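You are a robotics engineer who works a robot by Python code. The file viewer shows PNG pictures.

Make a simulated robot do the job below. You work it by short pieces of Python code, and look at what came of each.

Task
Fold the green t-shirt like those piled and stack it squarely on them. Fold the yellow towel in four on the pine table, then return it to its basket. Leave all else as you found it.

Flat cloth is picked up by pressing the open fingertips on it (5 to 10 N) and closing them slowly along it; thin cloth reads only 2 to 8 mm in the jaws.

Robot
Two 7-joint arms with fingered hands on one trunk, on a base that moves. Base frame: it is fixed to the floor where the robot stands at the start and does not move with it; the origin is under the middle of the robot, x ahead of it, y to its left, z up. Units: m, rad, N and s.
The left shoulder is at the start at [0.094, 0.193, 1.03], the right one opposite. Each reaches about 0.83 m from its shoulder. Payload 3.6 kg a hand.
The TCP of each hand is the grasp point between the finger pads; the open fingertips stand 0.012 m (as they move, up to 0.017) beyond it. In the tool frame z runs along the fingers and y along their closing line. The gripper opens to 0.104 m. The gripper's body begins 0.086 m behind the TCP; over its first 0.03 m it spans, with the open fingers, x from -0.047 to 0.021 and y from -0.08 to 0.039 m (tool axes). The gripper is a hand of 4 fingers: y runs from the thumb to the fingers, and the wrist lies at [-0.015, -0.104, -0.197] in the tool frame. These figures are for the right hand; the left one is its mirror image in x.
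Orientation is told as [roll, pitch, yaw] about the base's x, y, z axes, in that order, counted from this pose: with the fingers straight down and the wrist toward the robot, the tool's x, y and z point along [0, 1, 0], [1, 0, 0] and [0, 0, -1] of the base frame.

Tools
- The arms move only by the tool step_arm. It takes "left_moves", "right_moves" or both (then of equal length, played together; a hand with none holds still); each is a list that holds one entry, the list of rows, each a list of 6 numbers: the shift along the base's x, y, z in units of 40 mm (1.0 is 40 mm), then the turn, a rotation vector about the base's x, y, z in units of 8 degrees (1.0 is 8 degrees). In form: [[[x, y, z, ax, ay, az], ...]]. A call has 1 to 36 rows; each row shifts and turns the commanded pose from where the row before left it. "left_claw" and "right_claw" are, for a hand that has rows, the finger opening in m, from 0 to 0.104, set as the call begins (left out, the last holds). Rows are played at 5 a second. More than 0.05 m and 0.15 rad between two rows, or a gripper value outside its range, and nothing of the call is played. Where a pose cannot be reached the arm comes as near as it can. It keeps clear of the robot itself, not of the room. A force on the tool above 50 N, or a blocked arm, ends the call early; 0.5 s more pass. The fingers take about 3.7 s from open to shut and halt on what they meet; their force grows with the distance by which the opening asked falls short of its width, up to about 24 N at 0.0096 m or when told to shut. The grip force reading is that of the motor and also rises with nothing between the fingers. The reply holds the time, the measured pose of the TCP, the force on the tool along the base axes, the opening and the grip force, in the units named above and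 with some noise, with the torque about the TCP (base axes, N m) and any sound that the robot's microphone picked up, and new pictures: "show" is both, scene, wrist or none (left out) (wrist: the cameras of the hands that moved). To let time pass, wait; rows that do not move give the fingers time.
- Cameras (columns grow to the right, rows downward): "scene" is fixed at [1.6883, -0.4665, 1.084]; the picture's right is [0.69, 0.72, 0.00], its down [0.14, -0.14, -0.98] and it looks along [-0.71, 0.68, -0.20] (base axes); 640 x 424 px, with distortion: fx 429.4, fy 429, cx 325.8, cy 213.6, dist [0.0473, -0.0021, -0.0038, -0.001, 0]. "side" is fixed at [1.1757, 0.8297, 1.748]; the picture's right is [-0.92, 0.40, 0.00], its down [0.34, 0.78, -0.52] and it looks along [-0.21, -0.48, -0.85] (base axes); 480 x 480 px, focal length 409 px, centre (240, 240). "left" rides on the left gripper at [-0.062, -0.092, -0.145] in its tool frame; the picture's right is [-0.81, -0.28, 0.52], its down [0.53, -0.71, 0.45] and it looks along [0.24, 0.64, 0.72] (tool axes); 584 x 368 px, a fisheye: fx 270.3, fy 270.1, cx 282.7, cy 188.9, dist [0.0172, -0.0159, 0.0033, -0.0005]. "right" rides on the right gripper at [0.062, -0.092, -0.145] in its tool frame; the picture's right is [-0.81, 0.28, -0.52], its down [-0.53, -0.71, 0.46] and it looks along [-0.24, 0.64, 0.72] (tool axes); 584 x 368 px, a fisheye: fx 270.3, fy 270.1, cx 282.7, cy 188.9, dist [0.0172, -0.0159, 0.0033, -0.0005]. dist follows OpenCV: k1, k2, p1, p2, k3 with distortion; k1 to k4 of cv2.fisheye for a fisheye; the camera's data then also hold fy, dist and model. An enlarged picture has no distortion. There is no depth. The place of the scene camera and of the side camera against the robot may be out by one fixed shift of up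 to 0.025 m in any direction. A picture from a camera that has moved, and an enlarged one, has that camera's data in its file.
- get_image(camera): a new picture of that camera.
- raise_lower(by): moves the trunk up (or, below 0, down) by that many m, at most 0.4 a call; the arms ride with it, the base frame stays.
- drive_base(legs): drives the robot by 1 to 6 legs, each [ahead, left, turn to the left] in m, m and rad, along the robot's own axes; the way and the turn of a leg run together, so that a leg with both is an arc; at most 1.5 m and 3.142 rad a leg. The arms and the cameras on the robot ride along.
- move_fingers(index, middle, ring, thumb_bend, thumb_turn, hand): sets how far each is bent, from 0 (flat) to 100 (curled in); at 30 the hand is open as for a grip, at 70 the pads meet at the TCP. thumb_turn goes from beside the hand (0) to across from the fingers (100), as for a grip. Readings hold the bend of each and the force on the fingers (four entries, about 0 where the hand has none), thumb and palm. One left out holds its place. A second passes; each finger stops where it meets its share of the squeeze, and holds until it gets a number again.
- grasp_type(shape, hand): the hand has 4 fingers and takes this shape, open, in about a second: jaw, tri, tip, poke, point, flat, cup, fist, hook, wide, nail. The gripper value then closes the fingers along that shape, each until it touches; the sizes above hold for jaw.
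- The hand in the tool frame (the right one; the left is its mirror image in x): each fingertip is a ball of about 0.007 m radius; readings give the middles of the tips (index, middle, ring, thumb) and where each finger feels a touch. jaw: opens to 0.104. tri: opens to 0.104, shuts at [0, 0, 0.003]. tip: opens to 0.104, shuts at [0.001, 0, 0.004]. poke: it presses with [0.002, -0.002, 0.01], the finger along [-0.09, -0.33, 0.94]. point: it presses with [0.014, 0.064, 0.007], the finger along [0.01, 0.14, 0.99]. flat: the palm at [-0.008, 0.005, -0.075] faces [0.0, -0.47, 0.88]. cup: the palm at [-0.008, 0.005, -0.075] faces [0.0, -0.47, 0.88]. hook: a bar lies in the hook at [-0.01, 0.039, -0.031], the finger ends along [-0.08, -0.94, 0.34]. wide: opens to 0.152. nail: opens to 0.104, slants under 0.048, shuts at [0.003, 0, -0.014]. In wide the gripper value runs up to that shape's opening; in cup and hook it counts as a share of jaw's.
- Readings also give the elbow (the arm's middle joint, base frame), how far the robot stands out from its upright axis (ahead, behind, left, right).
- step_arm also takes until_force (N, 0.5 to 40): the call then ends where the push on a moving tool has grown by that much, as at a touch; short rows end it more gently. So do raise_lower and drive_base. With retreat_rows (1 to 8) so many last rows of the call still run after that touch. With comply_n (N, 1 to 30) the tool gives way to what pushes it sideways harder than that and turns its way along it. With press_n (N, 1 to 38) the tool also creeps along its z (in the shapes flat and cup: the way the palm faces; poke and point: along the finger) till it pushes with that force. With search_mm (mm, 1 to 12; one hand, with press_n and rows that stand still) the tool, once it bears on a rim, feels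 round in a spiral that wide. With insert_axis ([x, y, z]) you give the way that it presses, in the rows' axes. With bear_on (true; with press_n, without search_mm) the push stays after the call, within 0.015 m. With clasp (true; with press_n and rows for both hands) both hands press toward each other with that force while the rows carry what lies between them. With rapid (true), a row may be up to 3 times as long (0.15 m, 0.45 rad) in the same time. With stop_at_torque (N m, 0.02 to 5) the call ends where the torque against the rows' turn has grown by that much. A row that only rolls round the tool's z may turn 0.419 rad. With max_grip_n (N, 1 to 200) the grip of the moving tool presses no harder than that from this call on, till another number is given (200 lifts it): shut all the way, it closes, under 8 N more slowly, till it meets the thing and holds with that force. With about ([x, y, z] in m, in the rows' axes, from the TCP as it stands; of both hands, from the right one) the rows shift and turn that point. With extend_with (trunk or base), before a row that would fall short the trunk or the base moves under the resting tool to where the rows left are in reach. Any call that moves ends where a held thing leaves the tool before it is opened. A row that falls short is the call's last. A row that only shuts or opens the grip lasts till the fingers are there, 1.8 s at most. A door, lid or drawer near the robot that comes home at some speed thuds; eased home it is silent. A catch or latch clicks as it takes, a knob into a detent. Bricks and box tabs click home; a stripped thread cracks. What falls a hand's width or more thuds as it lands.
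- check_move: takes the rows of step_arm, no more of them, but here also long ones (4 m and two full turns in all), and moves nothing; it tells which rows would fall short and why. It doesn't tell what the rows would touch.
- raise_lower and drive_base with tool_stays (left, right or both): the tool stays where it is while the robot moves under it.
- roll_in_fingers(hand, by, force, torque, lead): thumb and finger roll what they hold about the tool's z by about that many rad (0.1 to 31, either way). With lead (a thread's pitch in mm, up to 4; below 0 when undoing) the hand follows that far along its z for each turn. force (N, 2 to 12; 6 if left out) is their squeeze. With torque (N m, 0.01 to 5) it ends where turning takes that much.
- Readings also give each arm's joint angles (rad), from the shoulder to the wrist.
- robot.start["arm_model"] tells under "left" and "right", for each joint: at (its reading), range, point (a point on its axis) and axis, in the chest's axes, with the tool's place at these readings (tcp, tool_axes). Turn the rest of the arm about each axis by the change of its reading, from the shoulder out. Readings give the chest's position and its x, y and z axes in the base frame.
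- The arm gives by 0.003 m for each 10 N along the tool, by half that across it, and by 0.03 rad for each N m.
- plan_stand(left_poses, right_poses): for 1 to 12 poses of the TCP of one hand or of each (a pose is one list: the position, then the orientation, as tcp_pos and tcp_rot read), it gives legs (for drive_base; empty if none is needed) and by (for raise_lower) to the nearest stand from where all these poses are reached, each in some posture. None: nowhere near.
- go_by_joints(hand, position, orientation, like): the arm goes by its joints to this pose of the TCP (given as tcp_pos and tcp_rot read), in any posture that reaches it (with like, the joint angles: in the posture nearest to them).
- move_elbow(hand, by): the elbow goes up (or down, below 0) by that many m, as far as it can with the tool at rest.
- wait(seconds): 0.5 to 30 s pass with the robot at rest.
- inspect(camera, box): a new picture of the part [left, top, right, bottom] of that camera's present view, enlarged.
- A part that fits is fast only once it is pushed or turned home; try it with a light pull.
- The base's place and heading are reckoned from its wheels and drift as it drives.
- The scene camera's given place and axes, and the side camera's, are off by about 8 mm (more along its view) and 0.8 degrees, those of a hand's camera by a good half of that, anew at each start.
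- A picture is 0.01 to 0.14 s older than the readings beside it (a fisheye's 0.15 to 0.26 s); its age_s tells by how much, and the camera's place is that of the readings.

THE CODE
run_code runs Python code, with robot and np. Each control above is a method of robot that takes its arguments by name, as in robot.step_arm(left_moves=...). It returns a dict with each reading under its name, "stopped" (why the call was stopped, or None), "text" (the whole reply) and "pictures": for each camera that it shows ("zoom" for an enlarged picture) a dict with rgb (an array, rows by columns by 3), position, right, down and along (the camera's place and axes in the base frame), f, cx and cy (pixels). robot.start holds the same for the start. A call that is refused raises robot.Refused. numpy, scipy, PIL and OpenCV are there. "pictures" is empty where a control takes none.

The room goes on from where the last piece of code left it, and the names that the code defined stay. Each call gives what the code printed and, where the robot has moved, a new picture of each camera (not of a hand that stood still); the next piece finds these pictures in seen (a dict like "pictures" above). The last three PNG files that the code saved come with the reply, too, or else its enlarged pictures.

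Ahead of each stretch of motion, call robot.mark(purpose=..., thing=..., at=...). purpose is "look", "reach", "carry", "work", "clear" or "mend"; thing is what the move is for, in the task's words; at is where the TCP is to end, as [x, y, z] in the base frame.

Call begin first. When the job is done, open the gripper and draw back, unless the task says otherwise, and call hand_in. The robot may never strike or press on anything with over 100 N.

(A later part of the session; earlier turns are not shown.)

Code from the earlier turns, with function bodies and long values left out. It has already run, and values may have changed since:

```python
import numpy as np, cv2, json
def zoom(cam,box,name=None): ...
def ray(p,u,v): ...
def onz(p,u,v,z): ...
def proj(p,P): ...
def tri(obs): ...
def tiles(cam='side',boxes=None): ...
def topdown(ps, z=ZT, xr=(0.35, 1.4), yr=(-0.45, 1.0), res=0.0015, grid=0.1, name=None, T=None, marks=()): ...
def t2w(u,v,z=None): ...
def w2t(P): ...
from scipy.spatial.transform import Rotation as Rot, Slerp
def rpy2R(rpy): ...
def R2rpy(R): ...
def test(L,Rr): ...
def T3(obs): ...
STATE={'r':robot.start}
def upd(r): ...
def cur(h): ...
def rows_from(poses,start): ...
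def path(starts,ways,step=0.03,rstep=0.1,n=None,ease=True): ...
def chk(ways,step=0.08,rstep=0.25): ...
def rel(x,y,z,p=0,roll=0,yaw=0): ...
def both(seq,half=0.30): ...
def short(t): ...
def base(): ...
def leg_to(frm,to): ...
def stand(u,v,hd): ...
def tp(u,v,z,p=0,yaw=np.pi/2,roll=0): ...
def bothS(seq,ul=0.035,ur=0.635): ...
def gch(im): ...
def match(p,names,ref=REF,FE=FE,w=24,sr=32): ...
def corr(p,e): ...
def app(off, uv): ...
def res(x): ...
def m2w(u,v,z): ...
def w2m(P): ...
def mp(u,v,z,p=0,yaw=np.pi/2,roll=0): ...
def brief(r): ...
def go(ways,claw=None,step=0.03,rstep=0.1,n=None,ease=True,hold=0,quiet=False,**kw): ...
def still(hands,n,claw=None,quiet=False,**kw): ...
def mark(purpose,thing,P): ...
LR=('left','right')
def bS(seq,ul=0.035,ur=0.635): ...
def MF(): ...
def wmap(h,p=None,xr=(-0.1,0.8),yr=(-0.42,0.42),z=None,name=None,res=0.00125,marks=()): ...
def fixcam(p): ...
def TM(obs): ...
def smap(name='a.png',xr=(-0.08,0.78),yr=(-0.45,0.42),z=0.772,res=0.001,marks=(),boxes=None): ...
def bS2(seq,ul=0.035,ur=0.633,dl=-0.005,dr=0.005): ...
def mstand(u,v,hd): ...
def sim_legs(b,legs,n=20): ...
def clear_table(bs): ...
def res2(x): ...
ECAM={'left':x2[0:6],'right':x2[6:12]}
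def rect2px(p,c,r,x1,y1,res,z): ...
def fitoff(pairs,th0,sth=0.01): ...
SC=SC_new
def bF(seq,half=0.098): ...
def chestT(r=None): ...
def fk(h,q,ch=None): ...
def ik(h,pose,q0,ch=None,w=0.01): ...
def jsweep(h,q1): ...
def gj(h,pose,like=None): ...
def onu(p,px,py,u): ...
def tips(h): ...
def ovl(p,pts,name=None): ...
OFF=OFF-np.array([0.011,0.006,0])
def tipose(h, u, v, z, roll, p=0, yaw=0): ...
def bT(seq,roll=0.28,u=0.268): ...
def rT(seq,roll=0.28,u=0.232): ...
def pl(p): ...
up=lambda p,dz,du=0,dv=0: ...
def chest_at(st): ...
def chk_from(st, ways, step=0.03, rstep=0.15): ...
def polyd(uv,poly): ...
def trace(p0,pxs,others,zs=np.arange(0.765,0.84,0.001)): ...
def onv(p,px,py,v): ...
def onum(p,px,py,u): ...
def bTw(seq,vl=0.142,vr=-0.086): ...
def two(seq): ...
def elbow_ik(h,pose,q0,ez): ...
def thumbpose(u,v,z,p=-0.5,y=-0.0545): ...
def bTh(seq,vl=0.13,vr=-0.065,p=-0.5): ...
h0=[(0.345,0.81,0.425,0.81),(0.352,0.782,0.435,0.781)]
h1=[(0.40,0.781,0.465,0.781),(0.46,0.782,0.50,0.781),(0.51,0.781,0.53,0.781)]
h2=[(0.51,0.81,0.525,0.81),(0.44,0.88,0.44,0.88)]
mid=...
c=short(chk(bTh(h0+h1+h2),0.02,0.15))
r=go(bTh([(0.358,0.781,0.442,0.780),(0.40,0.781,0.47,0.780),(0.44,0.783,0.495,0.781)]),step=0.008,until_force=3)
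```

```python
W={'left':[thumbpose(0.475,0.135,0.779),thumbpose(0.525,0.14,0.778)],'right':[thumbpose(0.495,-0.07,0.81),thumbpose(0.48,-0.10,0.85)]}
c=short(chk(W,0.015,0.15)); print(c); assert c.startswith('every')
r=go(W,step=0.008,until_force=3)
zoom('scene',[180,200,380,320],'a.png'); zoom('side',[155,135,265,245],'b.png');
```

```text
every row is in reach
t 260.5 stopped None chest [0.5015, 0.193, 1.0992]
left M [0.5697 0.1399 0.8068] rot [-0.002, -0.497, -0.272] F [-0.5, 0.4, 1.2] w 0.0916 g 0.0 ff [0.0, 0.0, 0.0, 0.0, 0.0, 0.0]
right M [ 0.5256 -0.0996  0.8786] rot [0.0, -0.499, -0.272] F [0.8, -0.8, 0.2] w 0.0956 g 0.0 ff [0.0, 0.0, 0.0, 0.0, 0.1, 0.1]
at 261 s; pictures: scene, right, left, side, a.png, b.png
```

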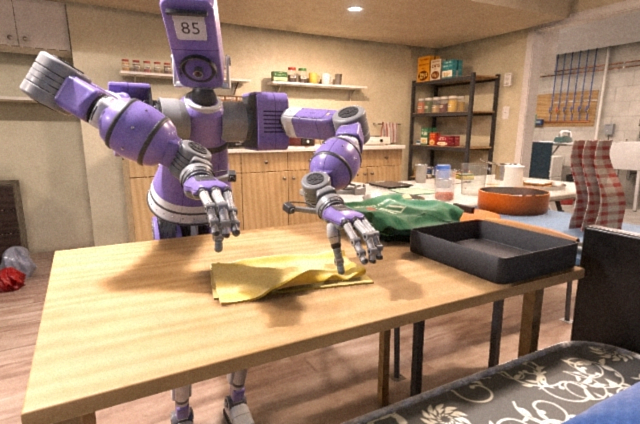

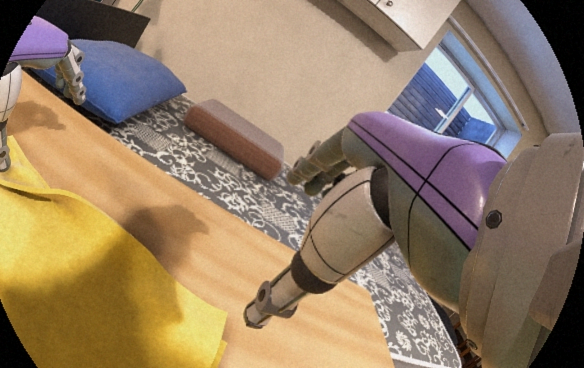

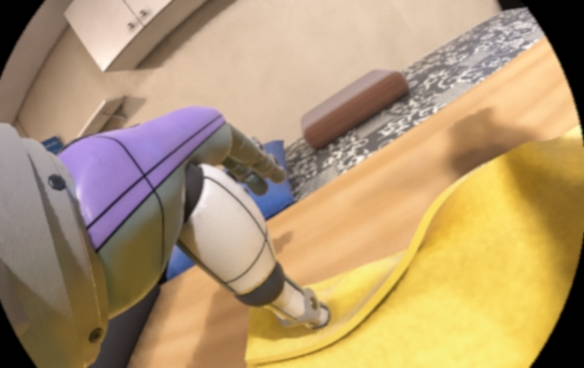

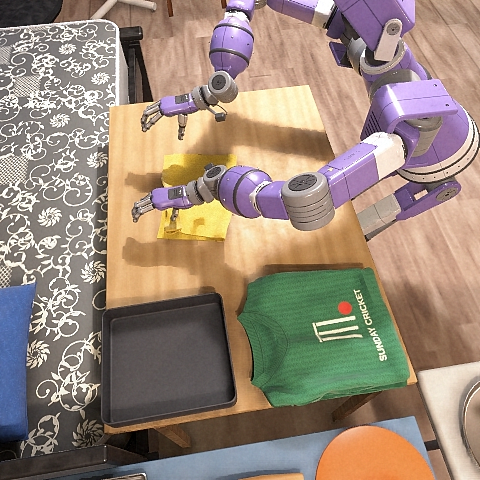

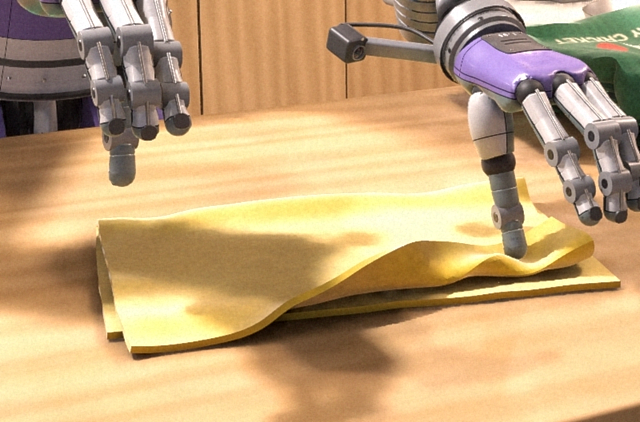

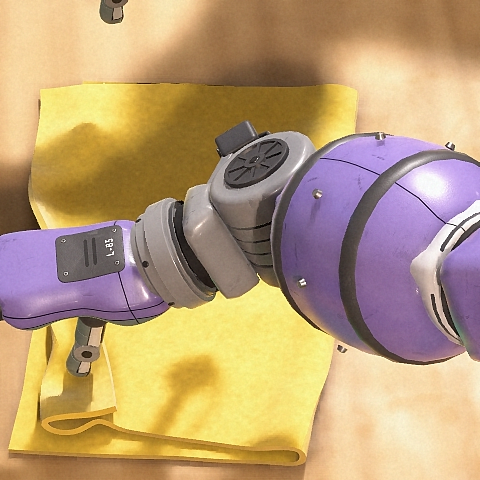

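```python
W={'left':[thumbpose(0.52,0.14,0.80),thumbpose(0.47,0.12,0.85)]}
c=short(chk(W,0.015,0.15)); print(c); assert c.startswith('every')
mark('mend','yellow towel',W['left'][-1][0])
r=go(W,step=0.015,hold=1)
wmap('left',xr=(0.25,0.65),yr=(-0.2,0.28),z=0.772,res=0.0007,name='a.png');wmap('right',xr=(0.25,0.65),yr=(-0.2,0.28),z=0.772,res=0.0007,name='b.png');
zc=zoom('scene',[195,220,395,320],'c.png')
```

```text
every row is in reach
t 262.6 stopped None chest [0.5016, 0.1928, 1.0993]
left M [0.517  0.1199 0.8788] rot [-0.002, -0.501, -0.272] F [-0.2, 0.7, 0.6] w 0.0948 g 0.0 ff [0.0, 0.0, 0.1, 0.0, 0.1, 0.0]
right M [ 0.5257 -0.0997  0.8784] rot [-0.002, -0.499, -0.272] F [0.9, -0.9, 0.0] w 0.0956 g 0.0 ff [0.0, 0.0, 0.0, 0.1, 0.1, 0.0]
at 263 s; pictures: scene, left, side, a.png, b.png, c.png
```

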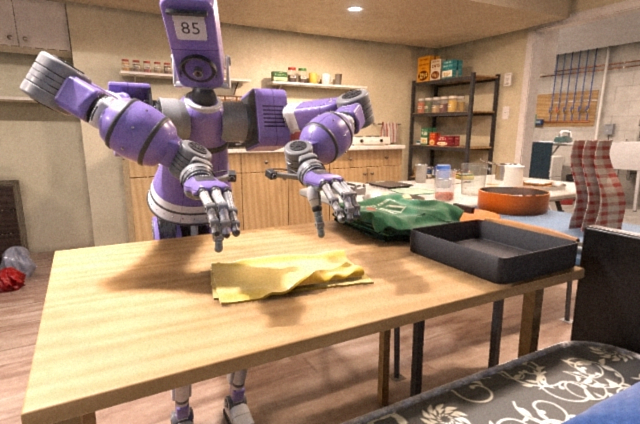

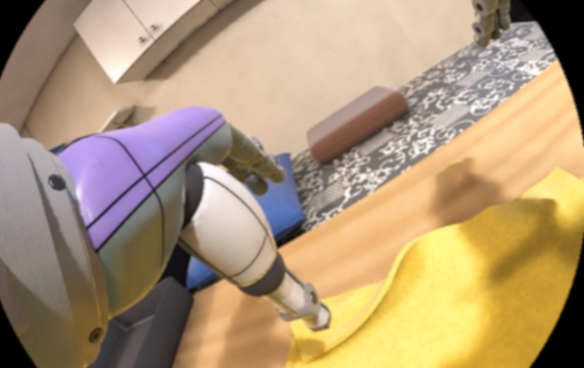

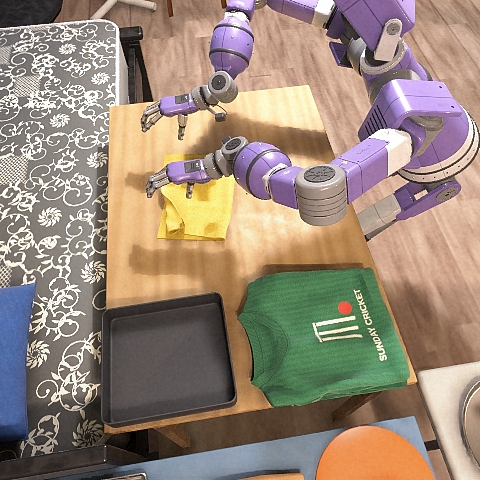

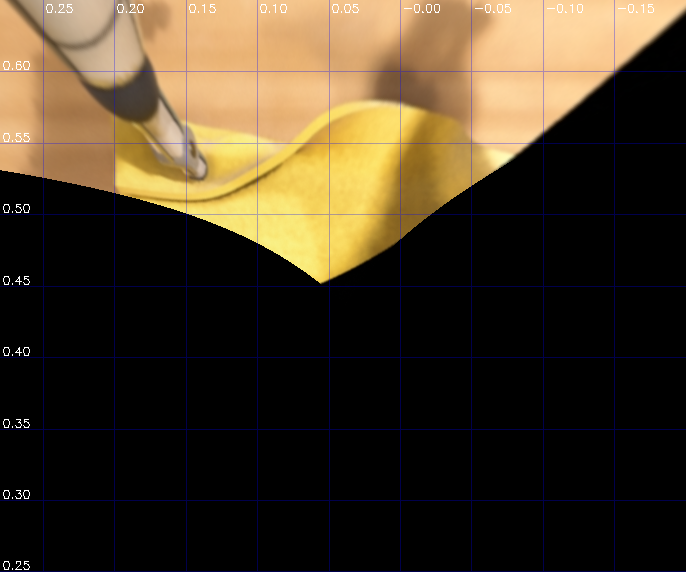

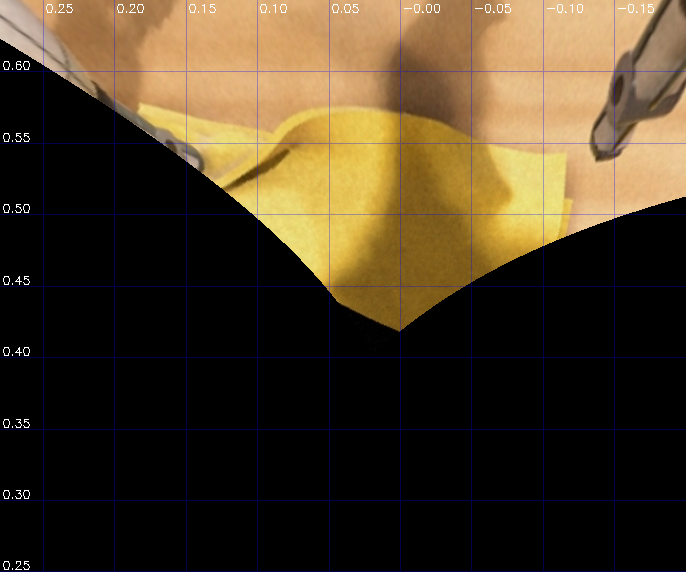

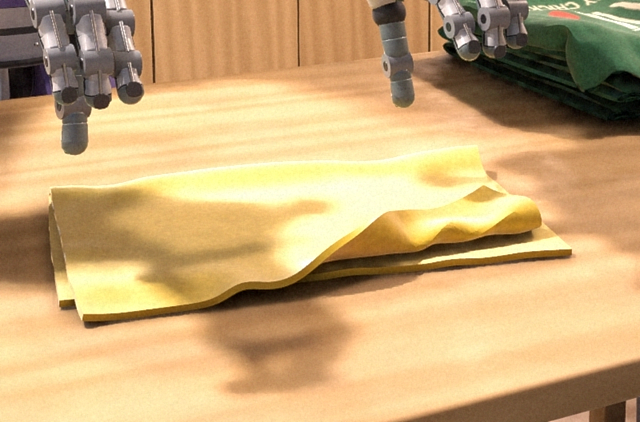

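```python
zs=zoom('side',[150,165,240,255],'a.png'); zl=zoom('left',[260,200,480,368],'b.png'); zr=zoom('right',[0,130,240,368],'c.png')
```

```text
at 263 s; pictures: a.png, b.png, c.png
```

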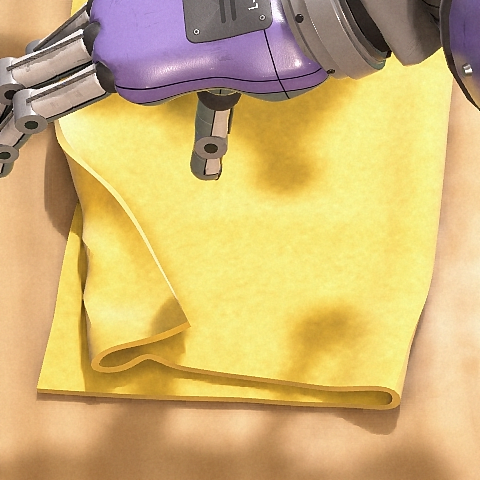

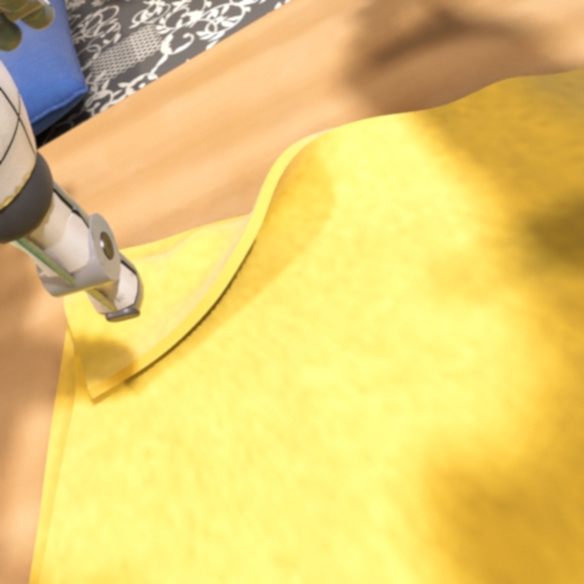

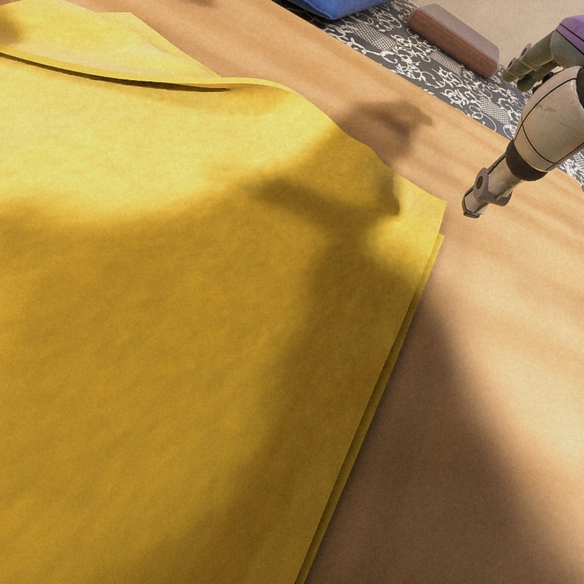

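```python
zlc=corr(zl,ECAM['left']); zrc=corr(zr,ECAM['right'])
print('B fixed',T3([(zs,189,326),(zc,485,187)]),'C fixed',T3([(zs,38,391),(zc,571,252)]),'foldL',T3([(zs,400,400),(zc,477,146)]))
print('C wrist',w2m(onz(zrc,131,12,0.765)),'D wrist',w2m(onz(zrc,443,235,0.765)),'A wrist',w2m(onz(zrc,446,201,0.768)))
print('D fixed',w2t(onz(zc,59,304,0.771)),'A fixed',w2t(onz(zc,84,316,0.774)))
OFF=OFF+np.array([0.010,0.0,0.0]); zsf=fixcam(zs); zcf=fixcam(zc)
print('B',TM([(zsf,189,326),(zlc,93,400)]))
el=[(93,400),(130,375),(170,345),(205,310),(235,265),(258,215),(275,172),(300,143),(330,130)]
trace(zsf,[(175,300),(158,265),(140,230),(118,198),(90,172),(65,148)],[(zlc,el),(zcf,[(485,187),(465,198),(430,208),(385,212),(360,235),(330,255),(305,275)])],np.arange(0.765,0.83,0.001))
print('crease',[w2m(onz(zsf,*px,0.78)).round(3) for px in [(95,362),(84,300),(84,240),(80,190)]])
print('C',w2m(onz(zrc,131,12,0.765)).round(3),'D',w2m(onz(zrc,443,235,0.765)).round(3),'A',w2m(onz(zrc,446,201,0.768)).round(3))
```

```text
B fixed (array([0.4882, 0.1676, 0.7886]), [0.0001, 0.0001]) C fixed (array([0.5717, 0.1813, 0.7665]), [0.0001, 0.0001]) foldL (array([0.3842, 0.2255, 0.7825]), [0.0009, 0.0009])
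C wrist [0.58034998 0.18786146 0.765     ] D wrist [ 0.51087699 -0.12160424  0.765     ] A wrist [ 0.54127914 -0.11636227  0.768     ]
D fixed [ 0.50752543 -0.13160693  0.771     ] A fixed [ 0.53838872 -0.12555729  0.774     ]
B (array([0.4847, 0.1724, 0.7764]), [0.0039, 0.0039])
(175, 300) [(array([0.495, 0.146, 0.767]), np.float64(0.8)), (array([0.494, 0.154, 0.778]), np.float64(0.4))]
(158, 265) [(array([0.502, 0.123, 0.768]), np.float64(1.0)), (array([0.501, 0.129, 0.777]), np.float64(0.3))]
(140, 230) [(array([0.509, 0.103, 0.775]), np.float64(0.5)), (array([0.509, 0.107, 0.78 ]), np.float64(0.7))]
(118, 198) [(array([0.518, 0.085, 0.782]), np.float64(0.1)), (array([0.518, 0.088, 0.785]), np.float64(0.6))]
(90, 172) [(array([0.532, 0.069, 0.787]), np.float64(1.2)), (array([0.531, 0.072, 0.791]), np.float64(0.8))]
(65, 148) [(array([0.544, 0.051, 0.787]), np.float64(1.0)), (array([0.544, 0.054, 0.791]), np.float64(0.2))]
crease [array([0.538, 0.187, 0.78 ]), array([0.541, 0.148, 0.78 ]), array([0.539, 0.109, 0.78 ]), array([0.539, 0.075, 0.78 ])]
C [0.57  0.188 0.765] D [ 0.501 -0.122  0.765] A [ 0.531 -0.117  0.768]
at 263 s; pictures: none, as the robot has not moved
```

```python
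print(w2m(list(base()[:2])+[0]),STATE['r']['left_joint angles'])
pl0=[(0.49,0.035,0.82),(0.505,0.042,0.781)]
pl1=[(0.535,0.072,0.781),(0.558,0.11,0.780),(0.578,0.15,0.779),(0.595,0.175,0.779)]
for p in (-0.5,-0.35):
    print(p,short(chk({'left':[thumbpose(*a,p) for a in pl0+pl1],'right':[mp(0.40,-0.2,0.88,-0.2,yaw=0)]*6},0.02,0.15)))
def chest_for(dz,du=0):
    b=base(); z=1.0993+dz; x=0.068-0.22*dz+du; a=np.deg2rad(33.0-58*dz)
    Rz=Rot.from_rotvec([0,0,b[2]]).as_matrix(); return Rz@[x,0,z]+[b[0],b[1],0],Rz@Rot.from_rotvec([0,a,0]).as_matrix()
q0=np.array(STATE['r']['left_joint angles'])
for dz,du in ((0,0),(-0.05,0),(-0.1,0),(-0.05,0.025)):
    print(dz,du,[round(ik('left',thumbpose(*a),q0,chest_for(dz,du),w=0.002)[1],3) for a in pl0+pl1])
```

```text
[-0.13850352  0.00224049  0.        ] [-0.806, 2.478, 1.049, 1.902, 0.279, -1.075, 1.854]
-0.5 left hand would fall short: row 4, 5, 6, 7, 9, 10 (row 4: joint 1, 2 at its end (1 is at the shoulder); short by 0.013 m and 0.0 rad; another posture of the arm reaches t
-0.35 left hand would fall short: row 3, 4, 5, 6, 7, 8, 9, 10 (row 3: joint 1, 2 at its end (1 is at the shoulder); short by 0.004 m and 0.0 rad; another posture of the arm rea
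0 0 [np.float64(0.31), np.float64(0.406), np.float64(0.348), np.float64(0.249), np.float64(0.163), np.float64(0.165)]
-0.05 0 [np.float64(0.214), np.float64(0.25), np.float64(0.178), np.float64(0.063), np.float64(0.0), np.float64(0.0)]
-0.1 0 [np.float64(0.169), np.float64(0.177), np.float64(0.092), np.float64(0.0), np.float64(0.0), np.float64(0.0)]
-0.05 0.025 [np.float64(0.147), np.float64(0.17), np.float64(0.076), np.float64(0.0), np.float64(0.0), np.float64(0.0)]
at 263 s; pictures: scene, side
```

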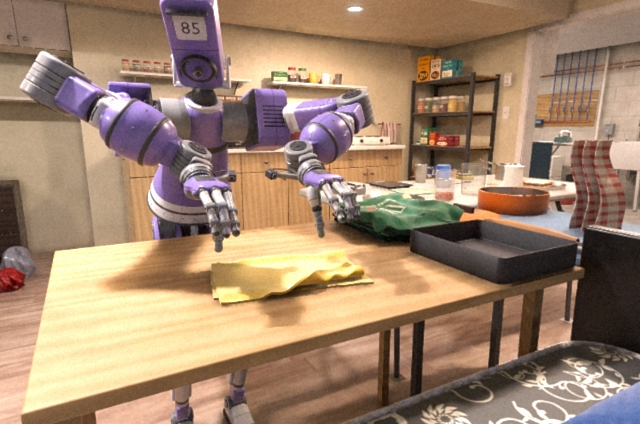

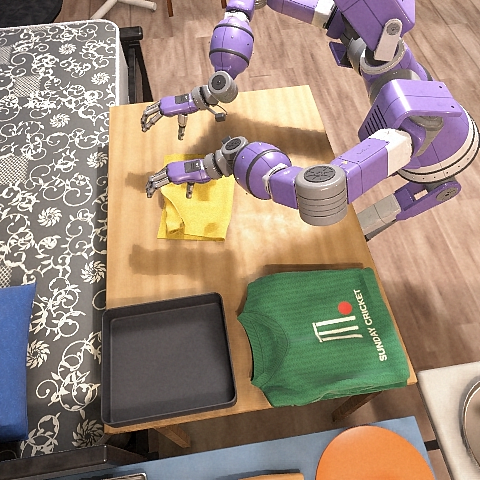

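```python
def follow(h,poses,q0):
    q=np.array(q0,float)
    for p in poses: q,e=ik(h,p,q,w=0.02)
    return q,e
E=thumbpose(0.46,0.04,0.90,-0.4)
for S in [mp(0.40,0.22,1.02,-0.3,yaw=0),mp(0.36,0.28,1.03,-0.2,yaw=0),mp(0.33,0.33,1.04,-0.1,yaw=0)]:
    pp=path({'left':cur('left')},{'left':[S]},0.04,0.1,ease=False)['left']
    qS,e=follow('left',pp,STATE['r']['left_joint angles'])
    qE,e2=ik('left',E,np.array([1.5,0.5,-1.0,1.5,0.4,-1.2,0.9]))
    P=np.array([fk('left',qS+s*(qE-qS))[0] for s in np.linspace(0,1,21)])
    d=E[0]-S[0]; t=np.clip((P-S[0])@d/(d@d),0,1); dev=np.linalg.norm(P-S[0]-t[:,None]*d,axis=1)
    M=np.array([w2m(p) for p in P]); print(qS.round(2),round(e,3),qE.round(2),'dev',dev.max().round(3),'zmin',M[:,2].min().round(3),'vmax',M[:,1].max().round(3),'z over pile',M[M[:,1]>0.3,2].min().round(3))
```

```text
[-0.28  2.02  1.08  2.23  1.01 -1.1   1.26] 0.0 [ 1.65  0.39 -1.    1.79  0.22 -1.47  1.01] dev 0.269 zmin 0.839 vmax 0.469 z over pile 0.839
[-0.16  1.8   1.09  2.23  1.24 -1.18  0.95] 0.0 [ 1.65  0.39 -1.    1.79  0.22 -1.47  1.01] dev 0.205 zmin 0.842 vmax 0.438 z over pile 0.842
[-0.09  1.67  1.12  2.16  1.42 -1.32  0.7 ] 0.0 [ 1.65  0.39 -1.    1.79  0.22 -1.47  1.01] dev 0.194 zmin 0.839 vmax 0.438 z over pile 0.839
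at 263 s; pictures: none, as the robot has not moved
```

```python
S=mp(0.34,0.29,1.05,-0.15,yaw=0); E=mp(0.44,0.07,1.02,-0.35,yaw=0)
Wr=mp(0.36,-0.27,0.93,-0.1,yaw=0)
W={'left':[S],'right':[Wr]}
c=short(chk(W,0.03,0.1)); print(c); assert c.startswith('every')
mark('mend','yellow towel',E[0])
r=go(W,step=0.03,quiet=True); qS=np.array(r['left_joint angles'])
qE,e2=ik('left',E,np.array([1.5,0.5,-0.8,1.6,0.6,-1.3,0.9]))
P=np.array([fk('left',qS+s*(qE-qS))[0] for s in np.linspace(0,1,21)]); M=np.array([w2m(p) for p in P]); print(qS,qE.round(2),M[:,2].min(),M[:,1].max())
assert M[:,2].min()>0.91
r=gj('left',E,qE); print(r['left_joint angles']); print(r['text'][-330:])
print(short(chk({'left':[thumbpose(*a) for a in pl0+pl1]},0.02,0.15)))
```

```text
every row is in reach
[-0.035  1.775  1.058  2.217  1.374 -1.269  0.873] [ 1.79  0.46 -0.86  2.05  0.47 -1.81  0.98] 0.928926105574111 0.4015240245282862
t 269.5 stopped None chest [0.5015, 0.193, 1.1]
left M [0.4404 0.0698 1.0198] rot [-0.002, -0.353, -0.271] F [-0.1, 0.3, 0.4] w 0.0948 g 0.0 ff [0.0, 0.0, 0.0, 0.1, 0.0, 0.0]
right M [ 0.3596 -0.27    0.9301] rot [0.004, -0.096, -0.267] F [0.8, -0.4, 0.0] w 0.0956 g 0.0 ff [0.0, 0.1, 0.1, 0.0, 0.0, 0.0]
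[1.939, 0.553, -1.049, 2.049, 0.592, -1.712, 1.134]
5, -1.972, 2.241, -2.077, 1.093, -2.129]
right_elbow: [0.469, -0.309, 1.119]
trunk travel left (down, up): [-0.32, 0.216]
robot x, y, heading: [0.437, 0.2086, -0.272]
stands out: [0.65, 0.28, 0.41, 0.56]
chest position: [0.5015, 0.193, 1.1]
chest axes: [[0.8058, -0.2233, -0.5484], [0.267, 0.9637, 0.0], [0.5285, -0.1464, 0.8362]]
every row is in reach
at 269 s; pictures: scene, right, left, side
```

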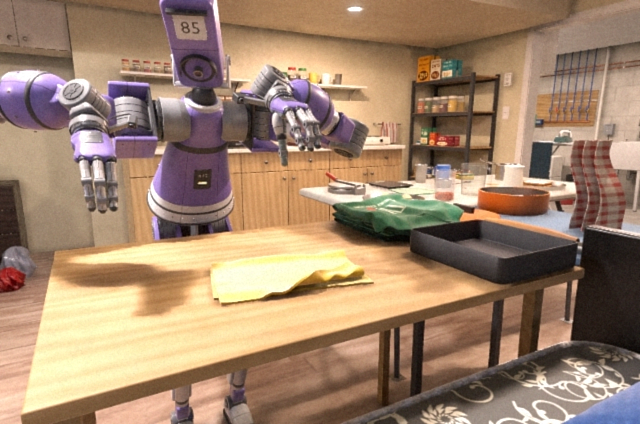

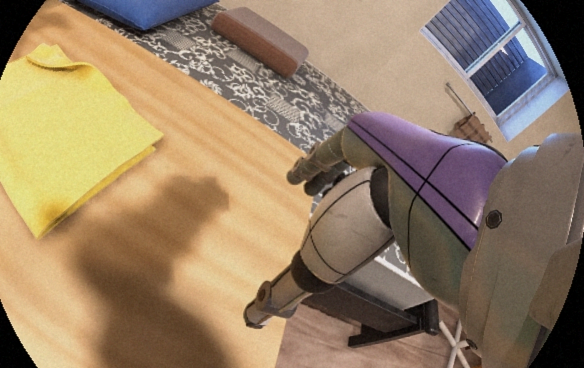

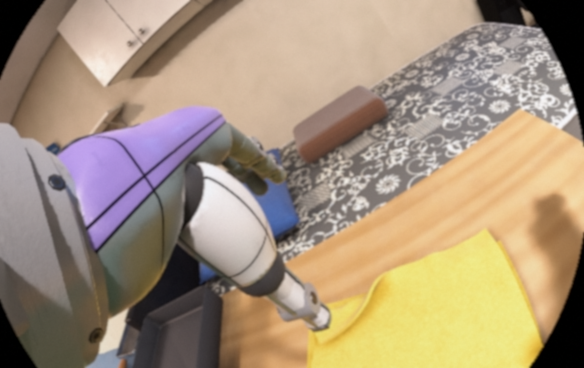

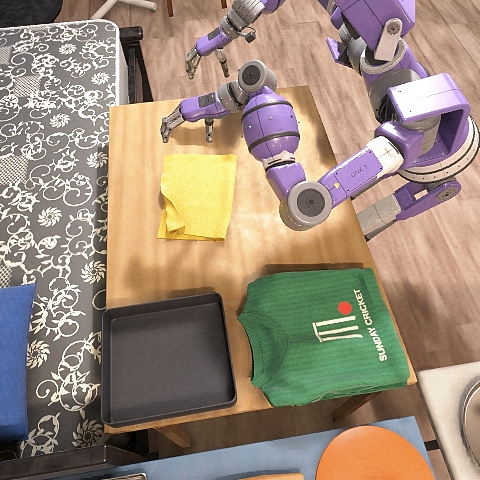

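```python
def elbows(h,poses):
    pp=path({h:cur(h)},{h:poses},0.03,0.1,ease=False)[h]; q=np.array(STATE['r'][h+'_joint angles']); out=[]
    for p in pp:
        q,e=ik(h,p,q,w=0.02); out.append(w2m(fk(h,q)[2][3]))
    return np.array(out)
def warn(r):
    for l in r['text'].split('\n'):
        if any(k in l for k in ('leant','sound','heard','bump','short','struck','touch','thud')): print('!!',l)
el=elbows('left',[thumbpose(*a) for a in pl0+pl1]); print(el[[0,len(el)//2,-1]].round(2),el[:,2].min())
mark('mend','yellow towel',thumbpose(*pl1[-1])[0])
r=go({'left':[thumbpose(*pl0[0])]},step=0.03); warn(r); print(w2m(r['left_elbow']))
assert r['left_elbow'][2]>0.93
r=go({'left':[thumbpose(*a) for a in pl0[1:]+pl1]},step=0.008,until_force=3); warn(r); print(w2m(r['left_elbow']))
zoom('scene',[195,220,395,320],'a.png'); zoom('side',[140,145,250,255],'b.png');
```

```text
[[0.22 0.33 1.03]
 [0.2  0.29 0.95]
 [0.21 0.32 0.98]] 0.9473905724268883
t 271.7 stopped None chest [0.5015, 0.1929, 1.0996]
left M [0.5353 0.0351 0.8488] rot [0.007, -0.497, -0.276] F [0.1, 0.4, 0.3] w 0.0948 g 0.1 ff [0.0, 0.0, 0.0, 0.0, 0.0, 0.0]
right M [ 0.3596 -0.27    0.9304] rot [0.004, -0.096, -0.267] F [0.9, -0.7, 0.2] w 0.0956 g 0.0 ff [0.0, 0.0, 0.0, 0.0, 0.1, 0.0]
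[0.20752348 0.29653318 0.958     ]
t 280.5 stopped None chest [0.5016, 0.193, 1.0995]
left M [0.6412 0.1756 0.8079] rot [-0.007, -0.499, -0.267] F [0.2, 0.4, 0.7] w 0.0948 g 0.1 ff [0.0, 0.0, 0.1, 0.0, 0.0, 0.0]
right M [ 0.3596 -0.27    0.9303] rot [0.005, -0.096, -0.267] F [0.8, -0.6, -0.1] w 0.0956 g 0.1 ff [0.0, 0.0, 0.1, 0.0, 0.1, 0.1]
[0.20400711 0.3202449  0.973     ]
at 280 s; pictures: scene, left, side, a.png, b.png
```

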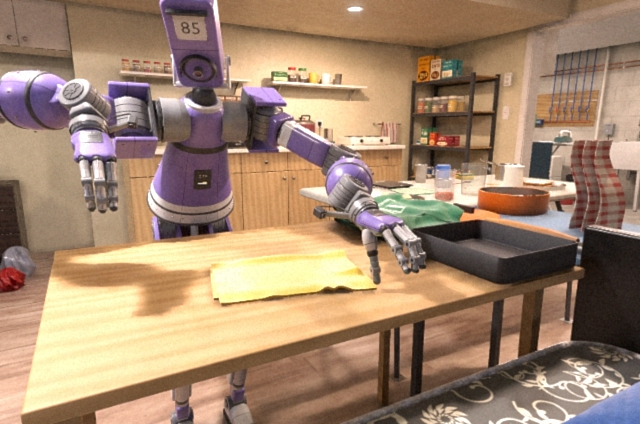

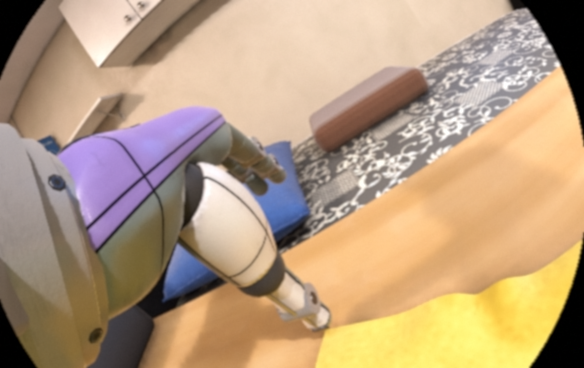

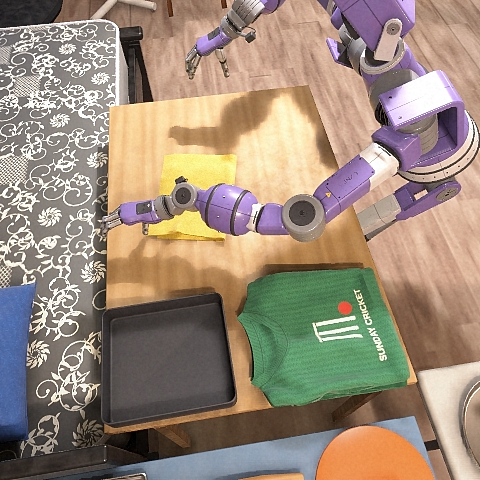

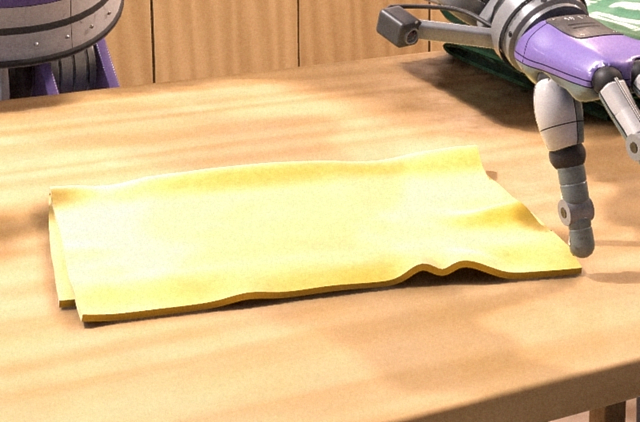

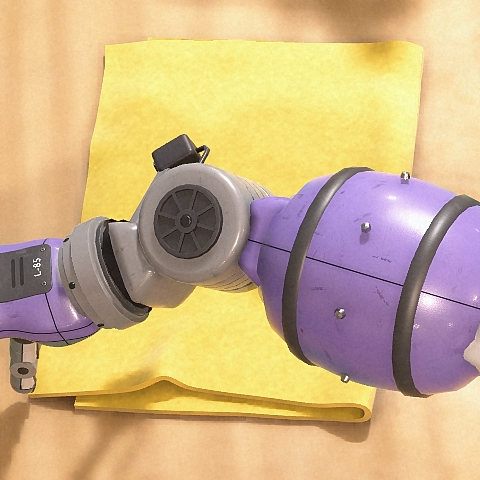

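```python
W={'left':[thumbpose(0.585,0.17,0.82),mp(0.50,0.12,0.89,-0.25,yaw=-0.7),mp(0.455,0.05,0.88,0,yaw=-1.78)]}
test={'left':W['left']+[mp(0.455,0.045,0.776,0,yaw=-1.78),mp(0.45,0.045,0.95,0,yaw=-1.7),mp(0.47,0.10,0.96,-0.2,yaw=0),mp(0.35,0.10,0.80,-0.35,yaw=0),mp(0.34,0.10,0.87,-0.1,yaw=0)]}
c=short(chk(test,0.05,0.2)); print(c)
if c.startswith('every'):
    mark('reach','yellow towel',m2w(0.455,0.045,0.776))
    r=go(W,claw=0.09,step=0.025,rstep=0.12); warn(r); print(w2m(r['left_elbow']),r['left_joint angles'])
    smap('a.png',xr=(0.25,0.68),yr=(-0.22,0.3),z=0.776,res=0.0007,boxes=[[130,130,260,260]])
    wmap('left',xr=(0.25,0.68),yr=(-0.22,0.3),z=0.769,res=0.0007,name='b.png');wmap('right',xr=(0.25,0.68),yr=(-0.22,0.3),z=0.769,res=0.0007,name='c.png',p=robot.get_image(camera='right')['pictures']['right']);
```

```text
every row is in reach
t 284.9 stopped None chest [0.5016, 0.193, 1.0995]
left M [0.4547 0.0495 0.8804] rot [0.002, -0.005, -2.054] F [-0.4, 0.2, 0.4] w 0.09 g 0.1 ff [0.0, 0.1, 0.0, 0.0, 0.1, 0.0]
right M [ 0.3596 -0.2699  0.9304] rot [0.004, -0.096, -0.267] F [0.7, -0.7, 0.2] w 0.0956 g 0.1 ff [0.0, 0.0, 0.1, 0.0, 0.1, 0.0]
[0.23930798 0.28583689 1.061     ] [2.042, 0.386, -1.377, 1.004, 2.007, -1.398, -1.215]
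at 285 s; pictures: scene, left, side, a.png, b.png, c.png
```

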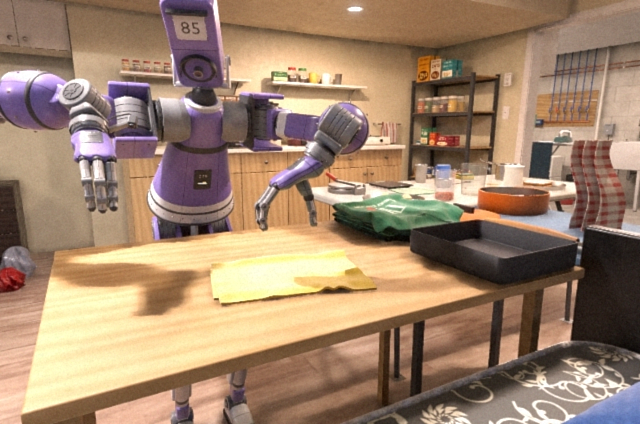

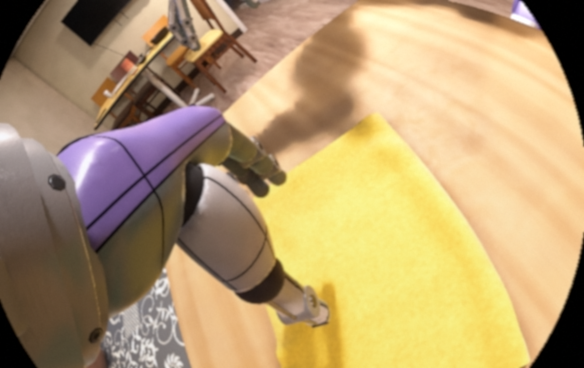

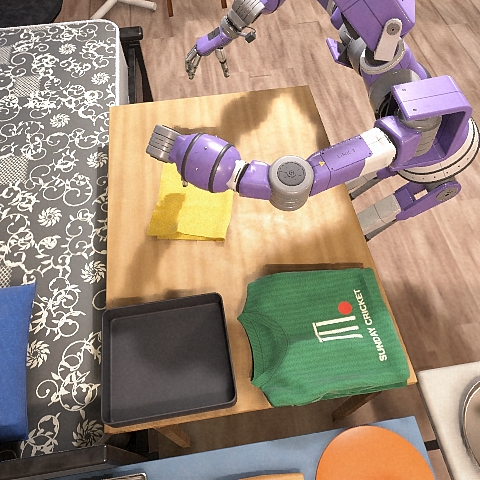

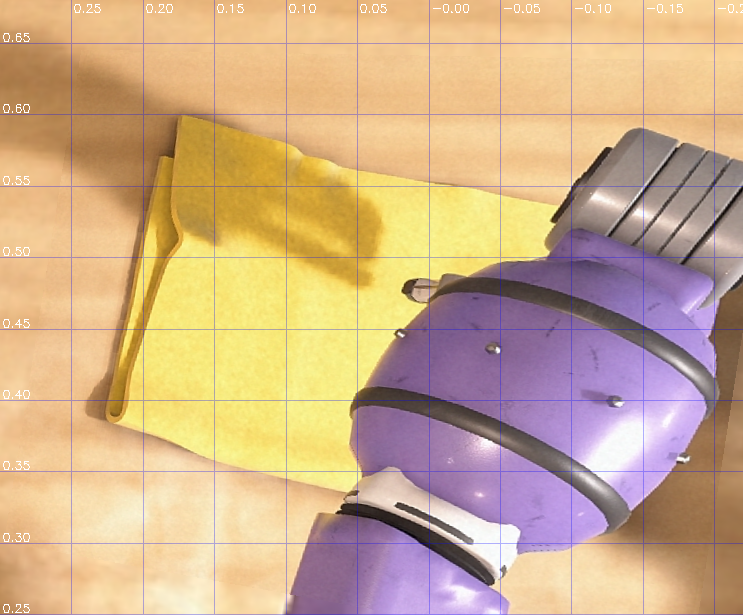

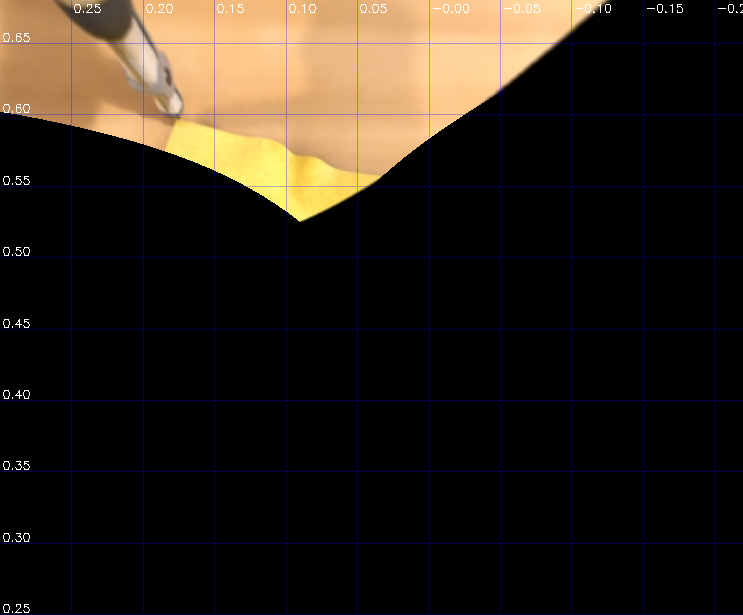

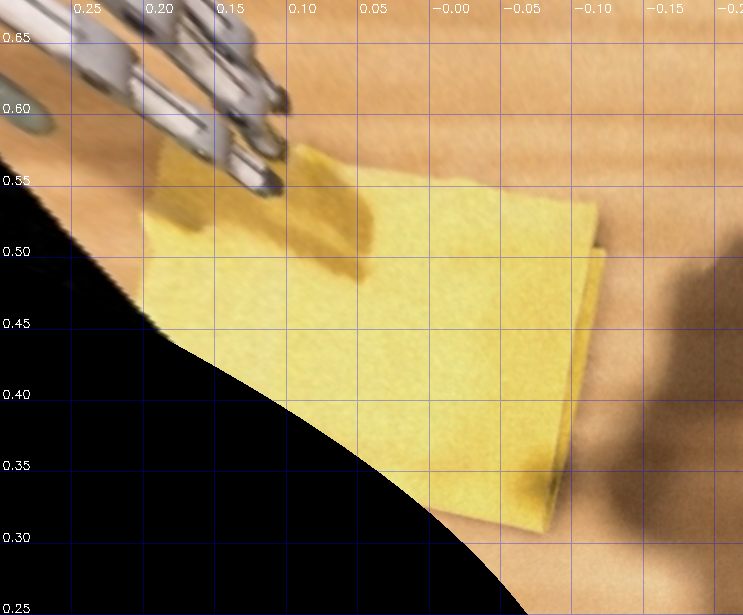

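```python
wmap('left',xr=(0.25,0.68),yr=(-0.22,0.3),z=0.770,res=0.0007,name='a.png',marks=[(0.448*SC,0.051*SC),(0.303*SC,-0.081*SC),(0.385*SC,0.223*SC)]);
zl=zoom('left',[300,60,584,368],'b.png')
```

```text
at 285 s; pictures: a.png, b.png
```

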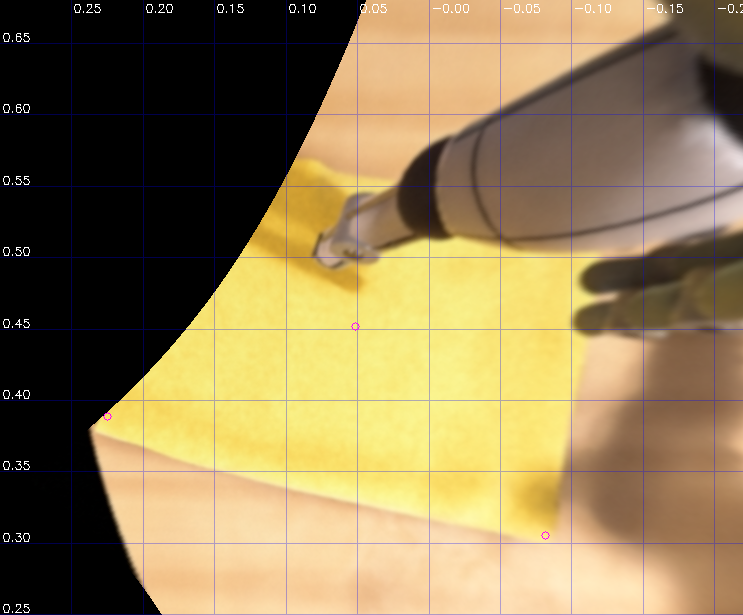

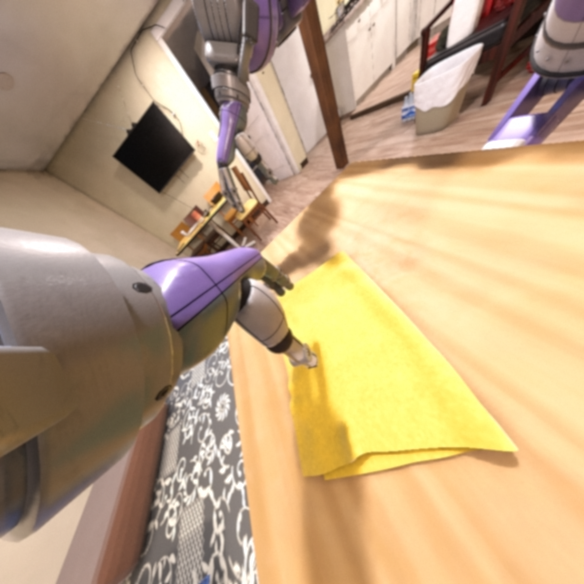

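```python
YW=-1.79
mark('reach','yellow towel',m2w(0.445,0.053,0.778))
r=go({'left':[mp(0.445,0.053,0.83,0,yaw=YW),mp(0.445,0.053,0.787,0,yaw=YW)]},step=0.02); warn(r)
r=still(['left'],5,press_n=7)
mark('work','yellow towel',m2w(0.445,0.053,0.778))
r=still(['left'],10,claw=0.0,press_n=7); warn(r); print(r['left_fingertips'])
zoom('scene',[195,200,395,320],'a.png');
```

```text
t 286.6 stopped None chest [0.5014, 0.1929, 1.1005]
left M [0.4458 0.0535 0.7867] rot [0.002, 0.005, -2.061] F [-0.1, 0.1, 0.1] w 0.09 g 0.1 ff [0.1, 0.0, 0.1, 0.1, 0.0, 0.1]
right M [ 0.3596 -0.27    0.9303] rot [0.004, -0.096, -0.267] F [0.7, -0.9, 0.2] w 0.0956 g 0.0 ff [0.1, 0.0, 0.1, 0.1, 0.1, 0.0]
t 288.1 stopped None chest [0.5012, 0.193, 1.1006]
left M [0.4455 0.0528 0.7765] rot [0.004, 0.002, -2.061] F [0.1, 1.0, 3.6] w 0.0872 g 0.0 ff [0.1, 0.1, 0.0, 0.0, 0.0, 0.0]
right M [ 0.3594 -0.27    0.9303] rot [0.005, -0.096, -0.267] F [0.7, -0.8, 0.2] w 0.0956 g 0.0 ff [0.0, 0.0, 0.0, 0.1, 0.0, 0.0]
t 294.3 stopped None chest [0.5009, 0.193, 1.1006]
left M [0.4449 0.0526 0.7771] rot [0.004, 0.003, -2.063] F [-1.9, 0.9, 6.4] w 0.0 g 24.3 ff [0.1, 0.0, 0.1, 0.0, 0.1, 0.0]
right M [ 0.3591 -0.2701  0.9305] rot [0.005, -0.096, -0.267] F [0.6, -0.7, 0.2] w 0.0956 g 0.2 ff [0.0, 0.1, 0.1, 0.1, 0.1, 0.0]
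[[-0.0064, 0.0025, 0.0041], [0.0128, 0.0019, 0.0036], [0.0281, 0.0, -0.0003], [0.001, -0.0174, 0.0041]]
at 294 s; pictures: scene, left, side, a.png
```

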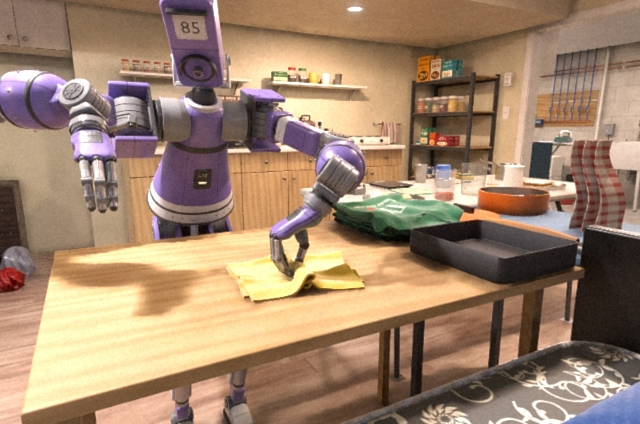

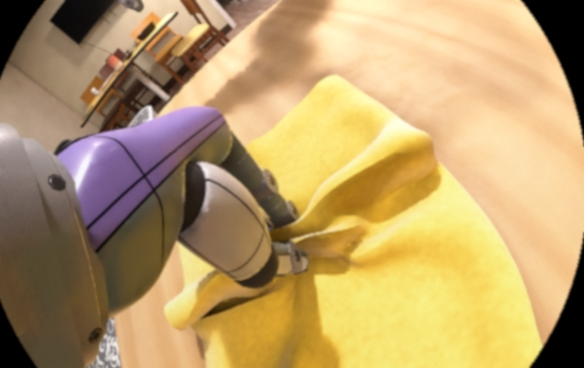

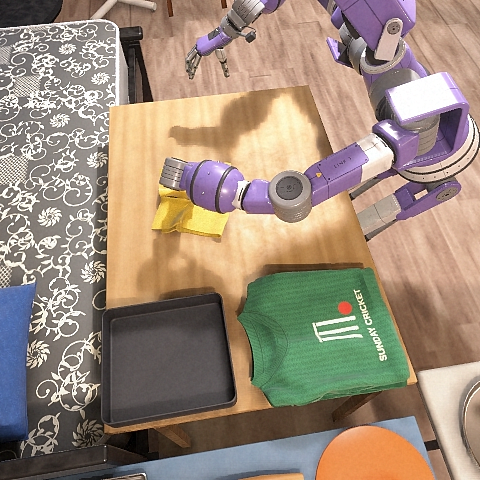

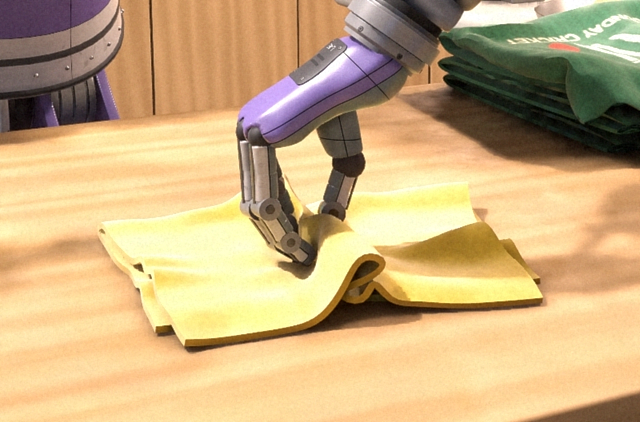

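```python
W={'left':[mp(0.445,0.053,0.85,0,yaw=YW),mp(0.447,0.053,0.93,0,yaw=YW+0.15),mp(0.46,0.06,0.955,-0.1,yaw=-0.8),mp(0.47,0.07,0.955,-0.2,yaw=0)]}
c=short(chk(W,0.03,0.12)); print(c); assert c.startswith('every')
mark('work','yellow towel',W['left'][-1][0])
r=go(W,step=0.016,rstep=0.1,hold=2); warn(r)
zc=zoom('scene',[240,130,400,300],'a.png'); zs=zoom('side',[130,120,260,250],'b.png'); zr=zoom('right',[0,0,160,160],'c.png')
```

```text
every row is in reach
t 300.6 stopped None chest [0.5013, 0.1929, 1.1016]
left M [0.4707 0.0708 0.9511] rot [-0.005, -0.197, -0.267] F [-0.1, 0.2, -0.3] w 0.0 g 24.6 ff [0.0, 0.1, 0.1, 0.0, 0.0, 0.0]
right M [ 0.3596 -0.27    0.9303] rot [0.005, -0.096, -0.267] F [0.7, -0.6, 0.2] w 0.0956 g 0.0 ff [0.1, 0.1, 0.0, 0.0, 0.1, 0.1]
at 302 s; pictures: scene, left, side, a.png, b.png, c.png
```

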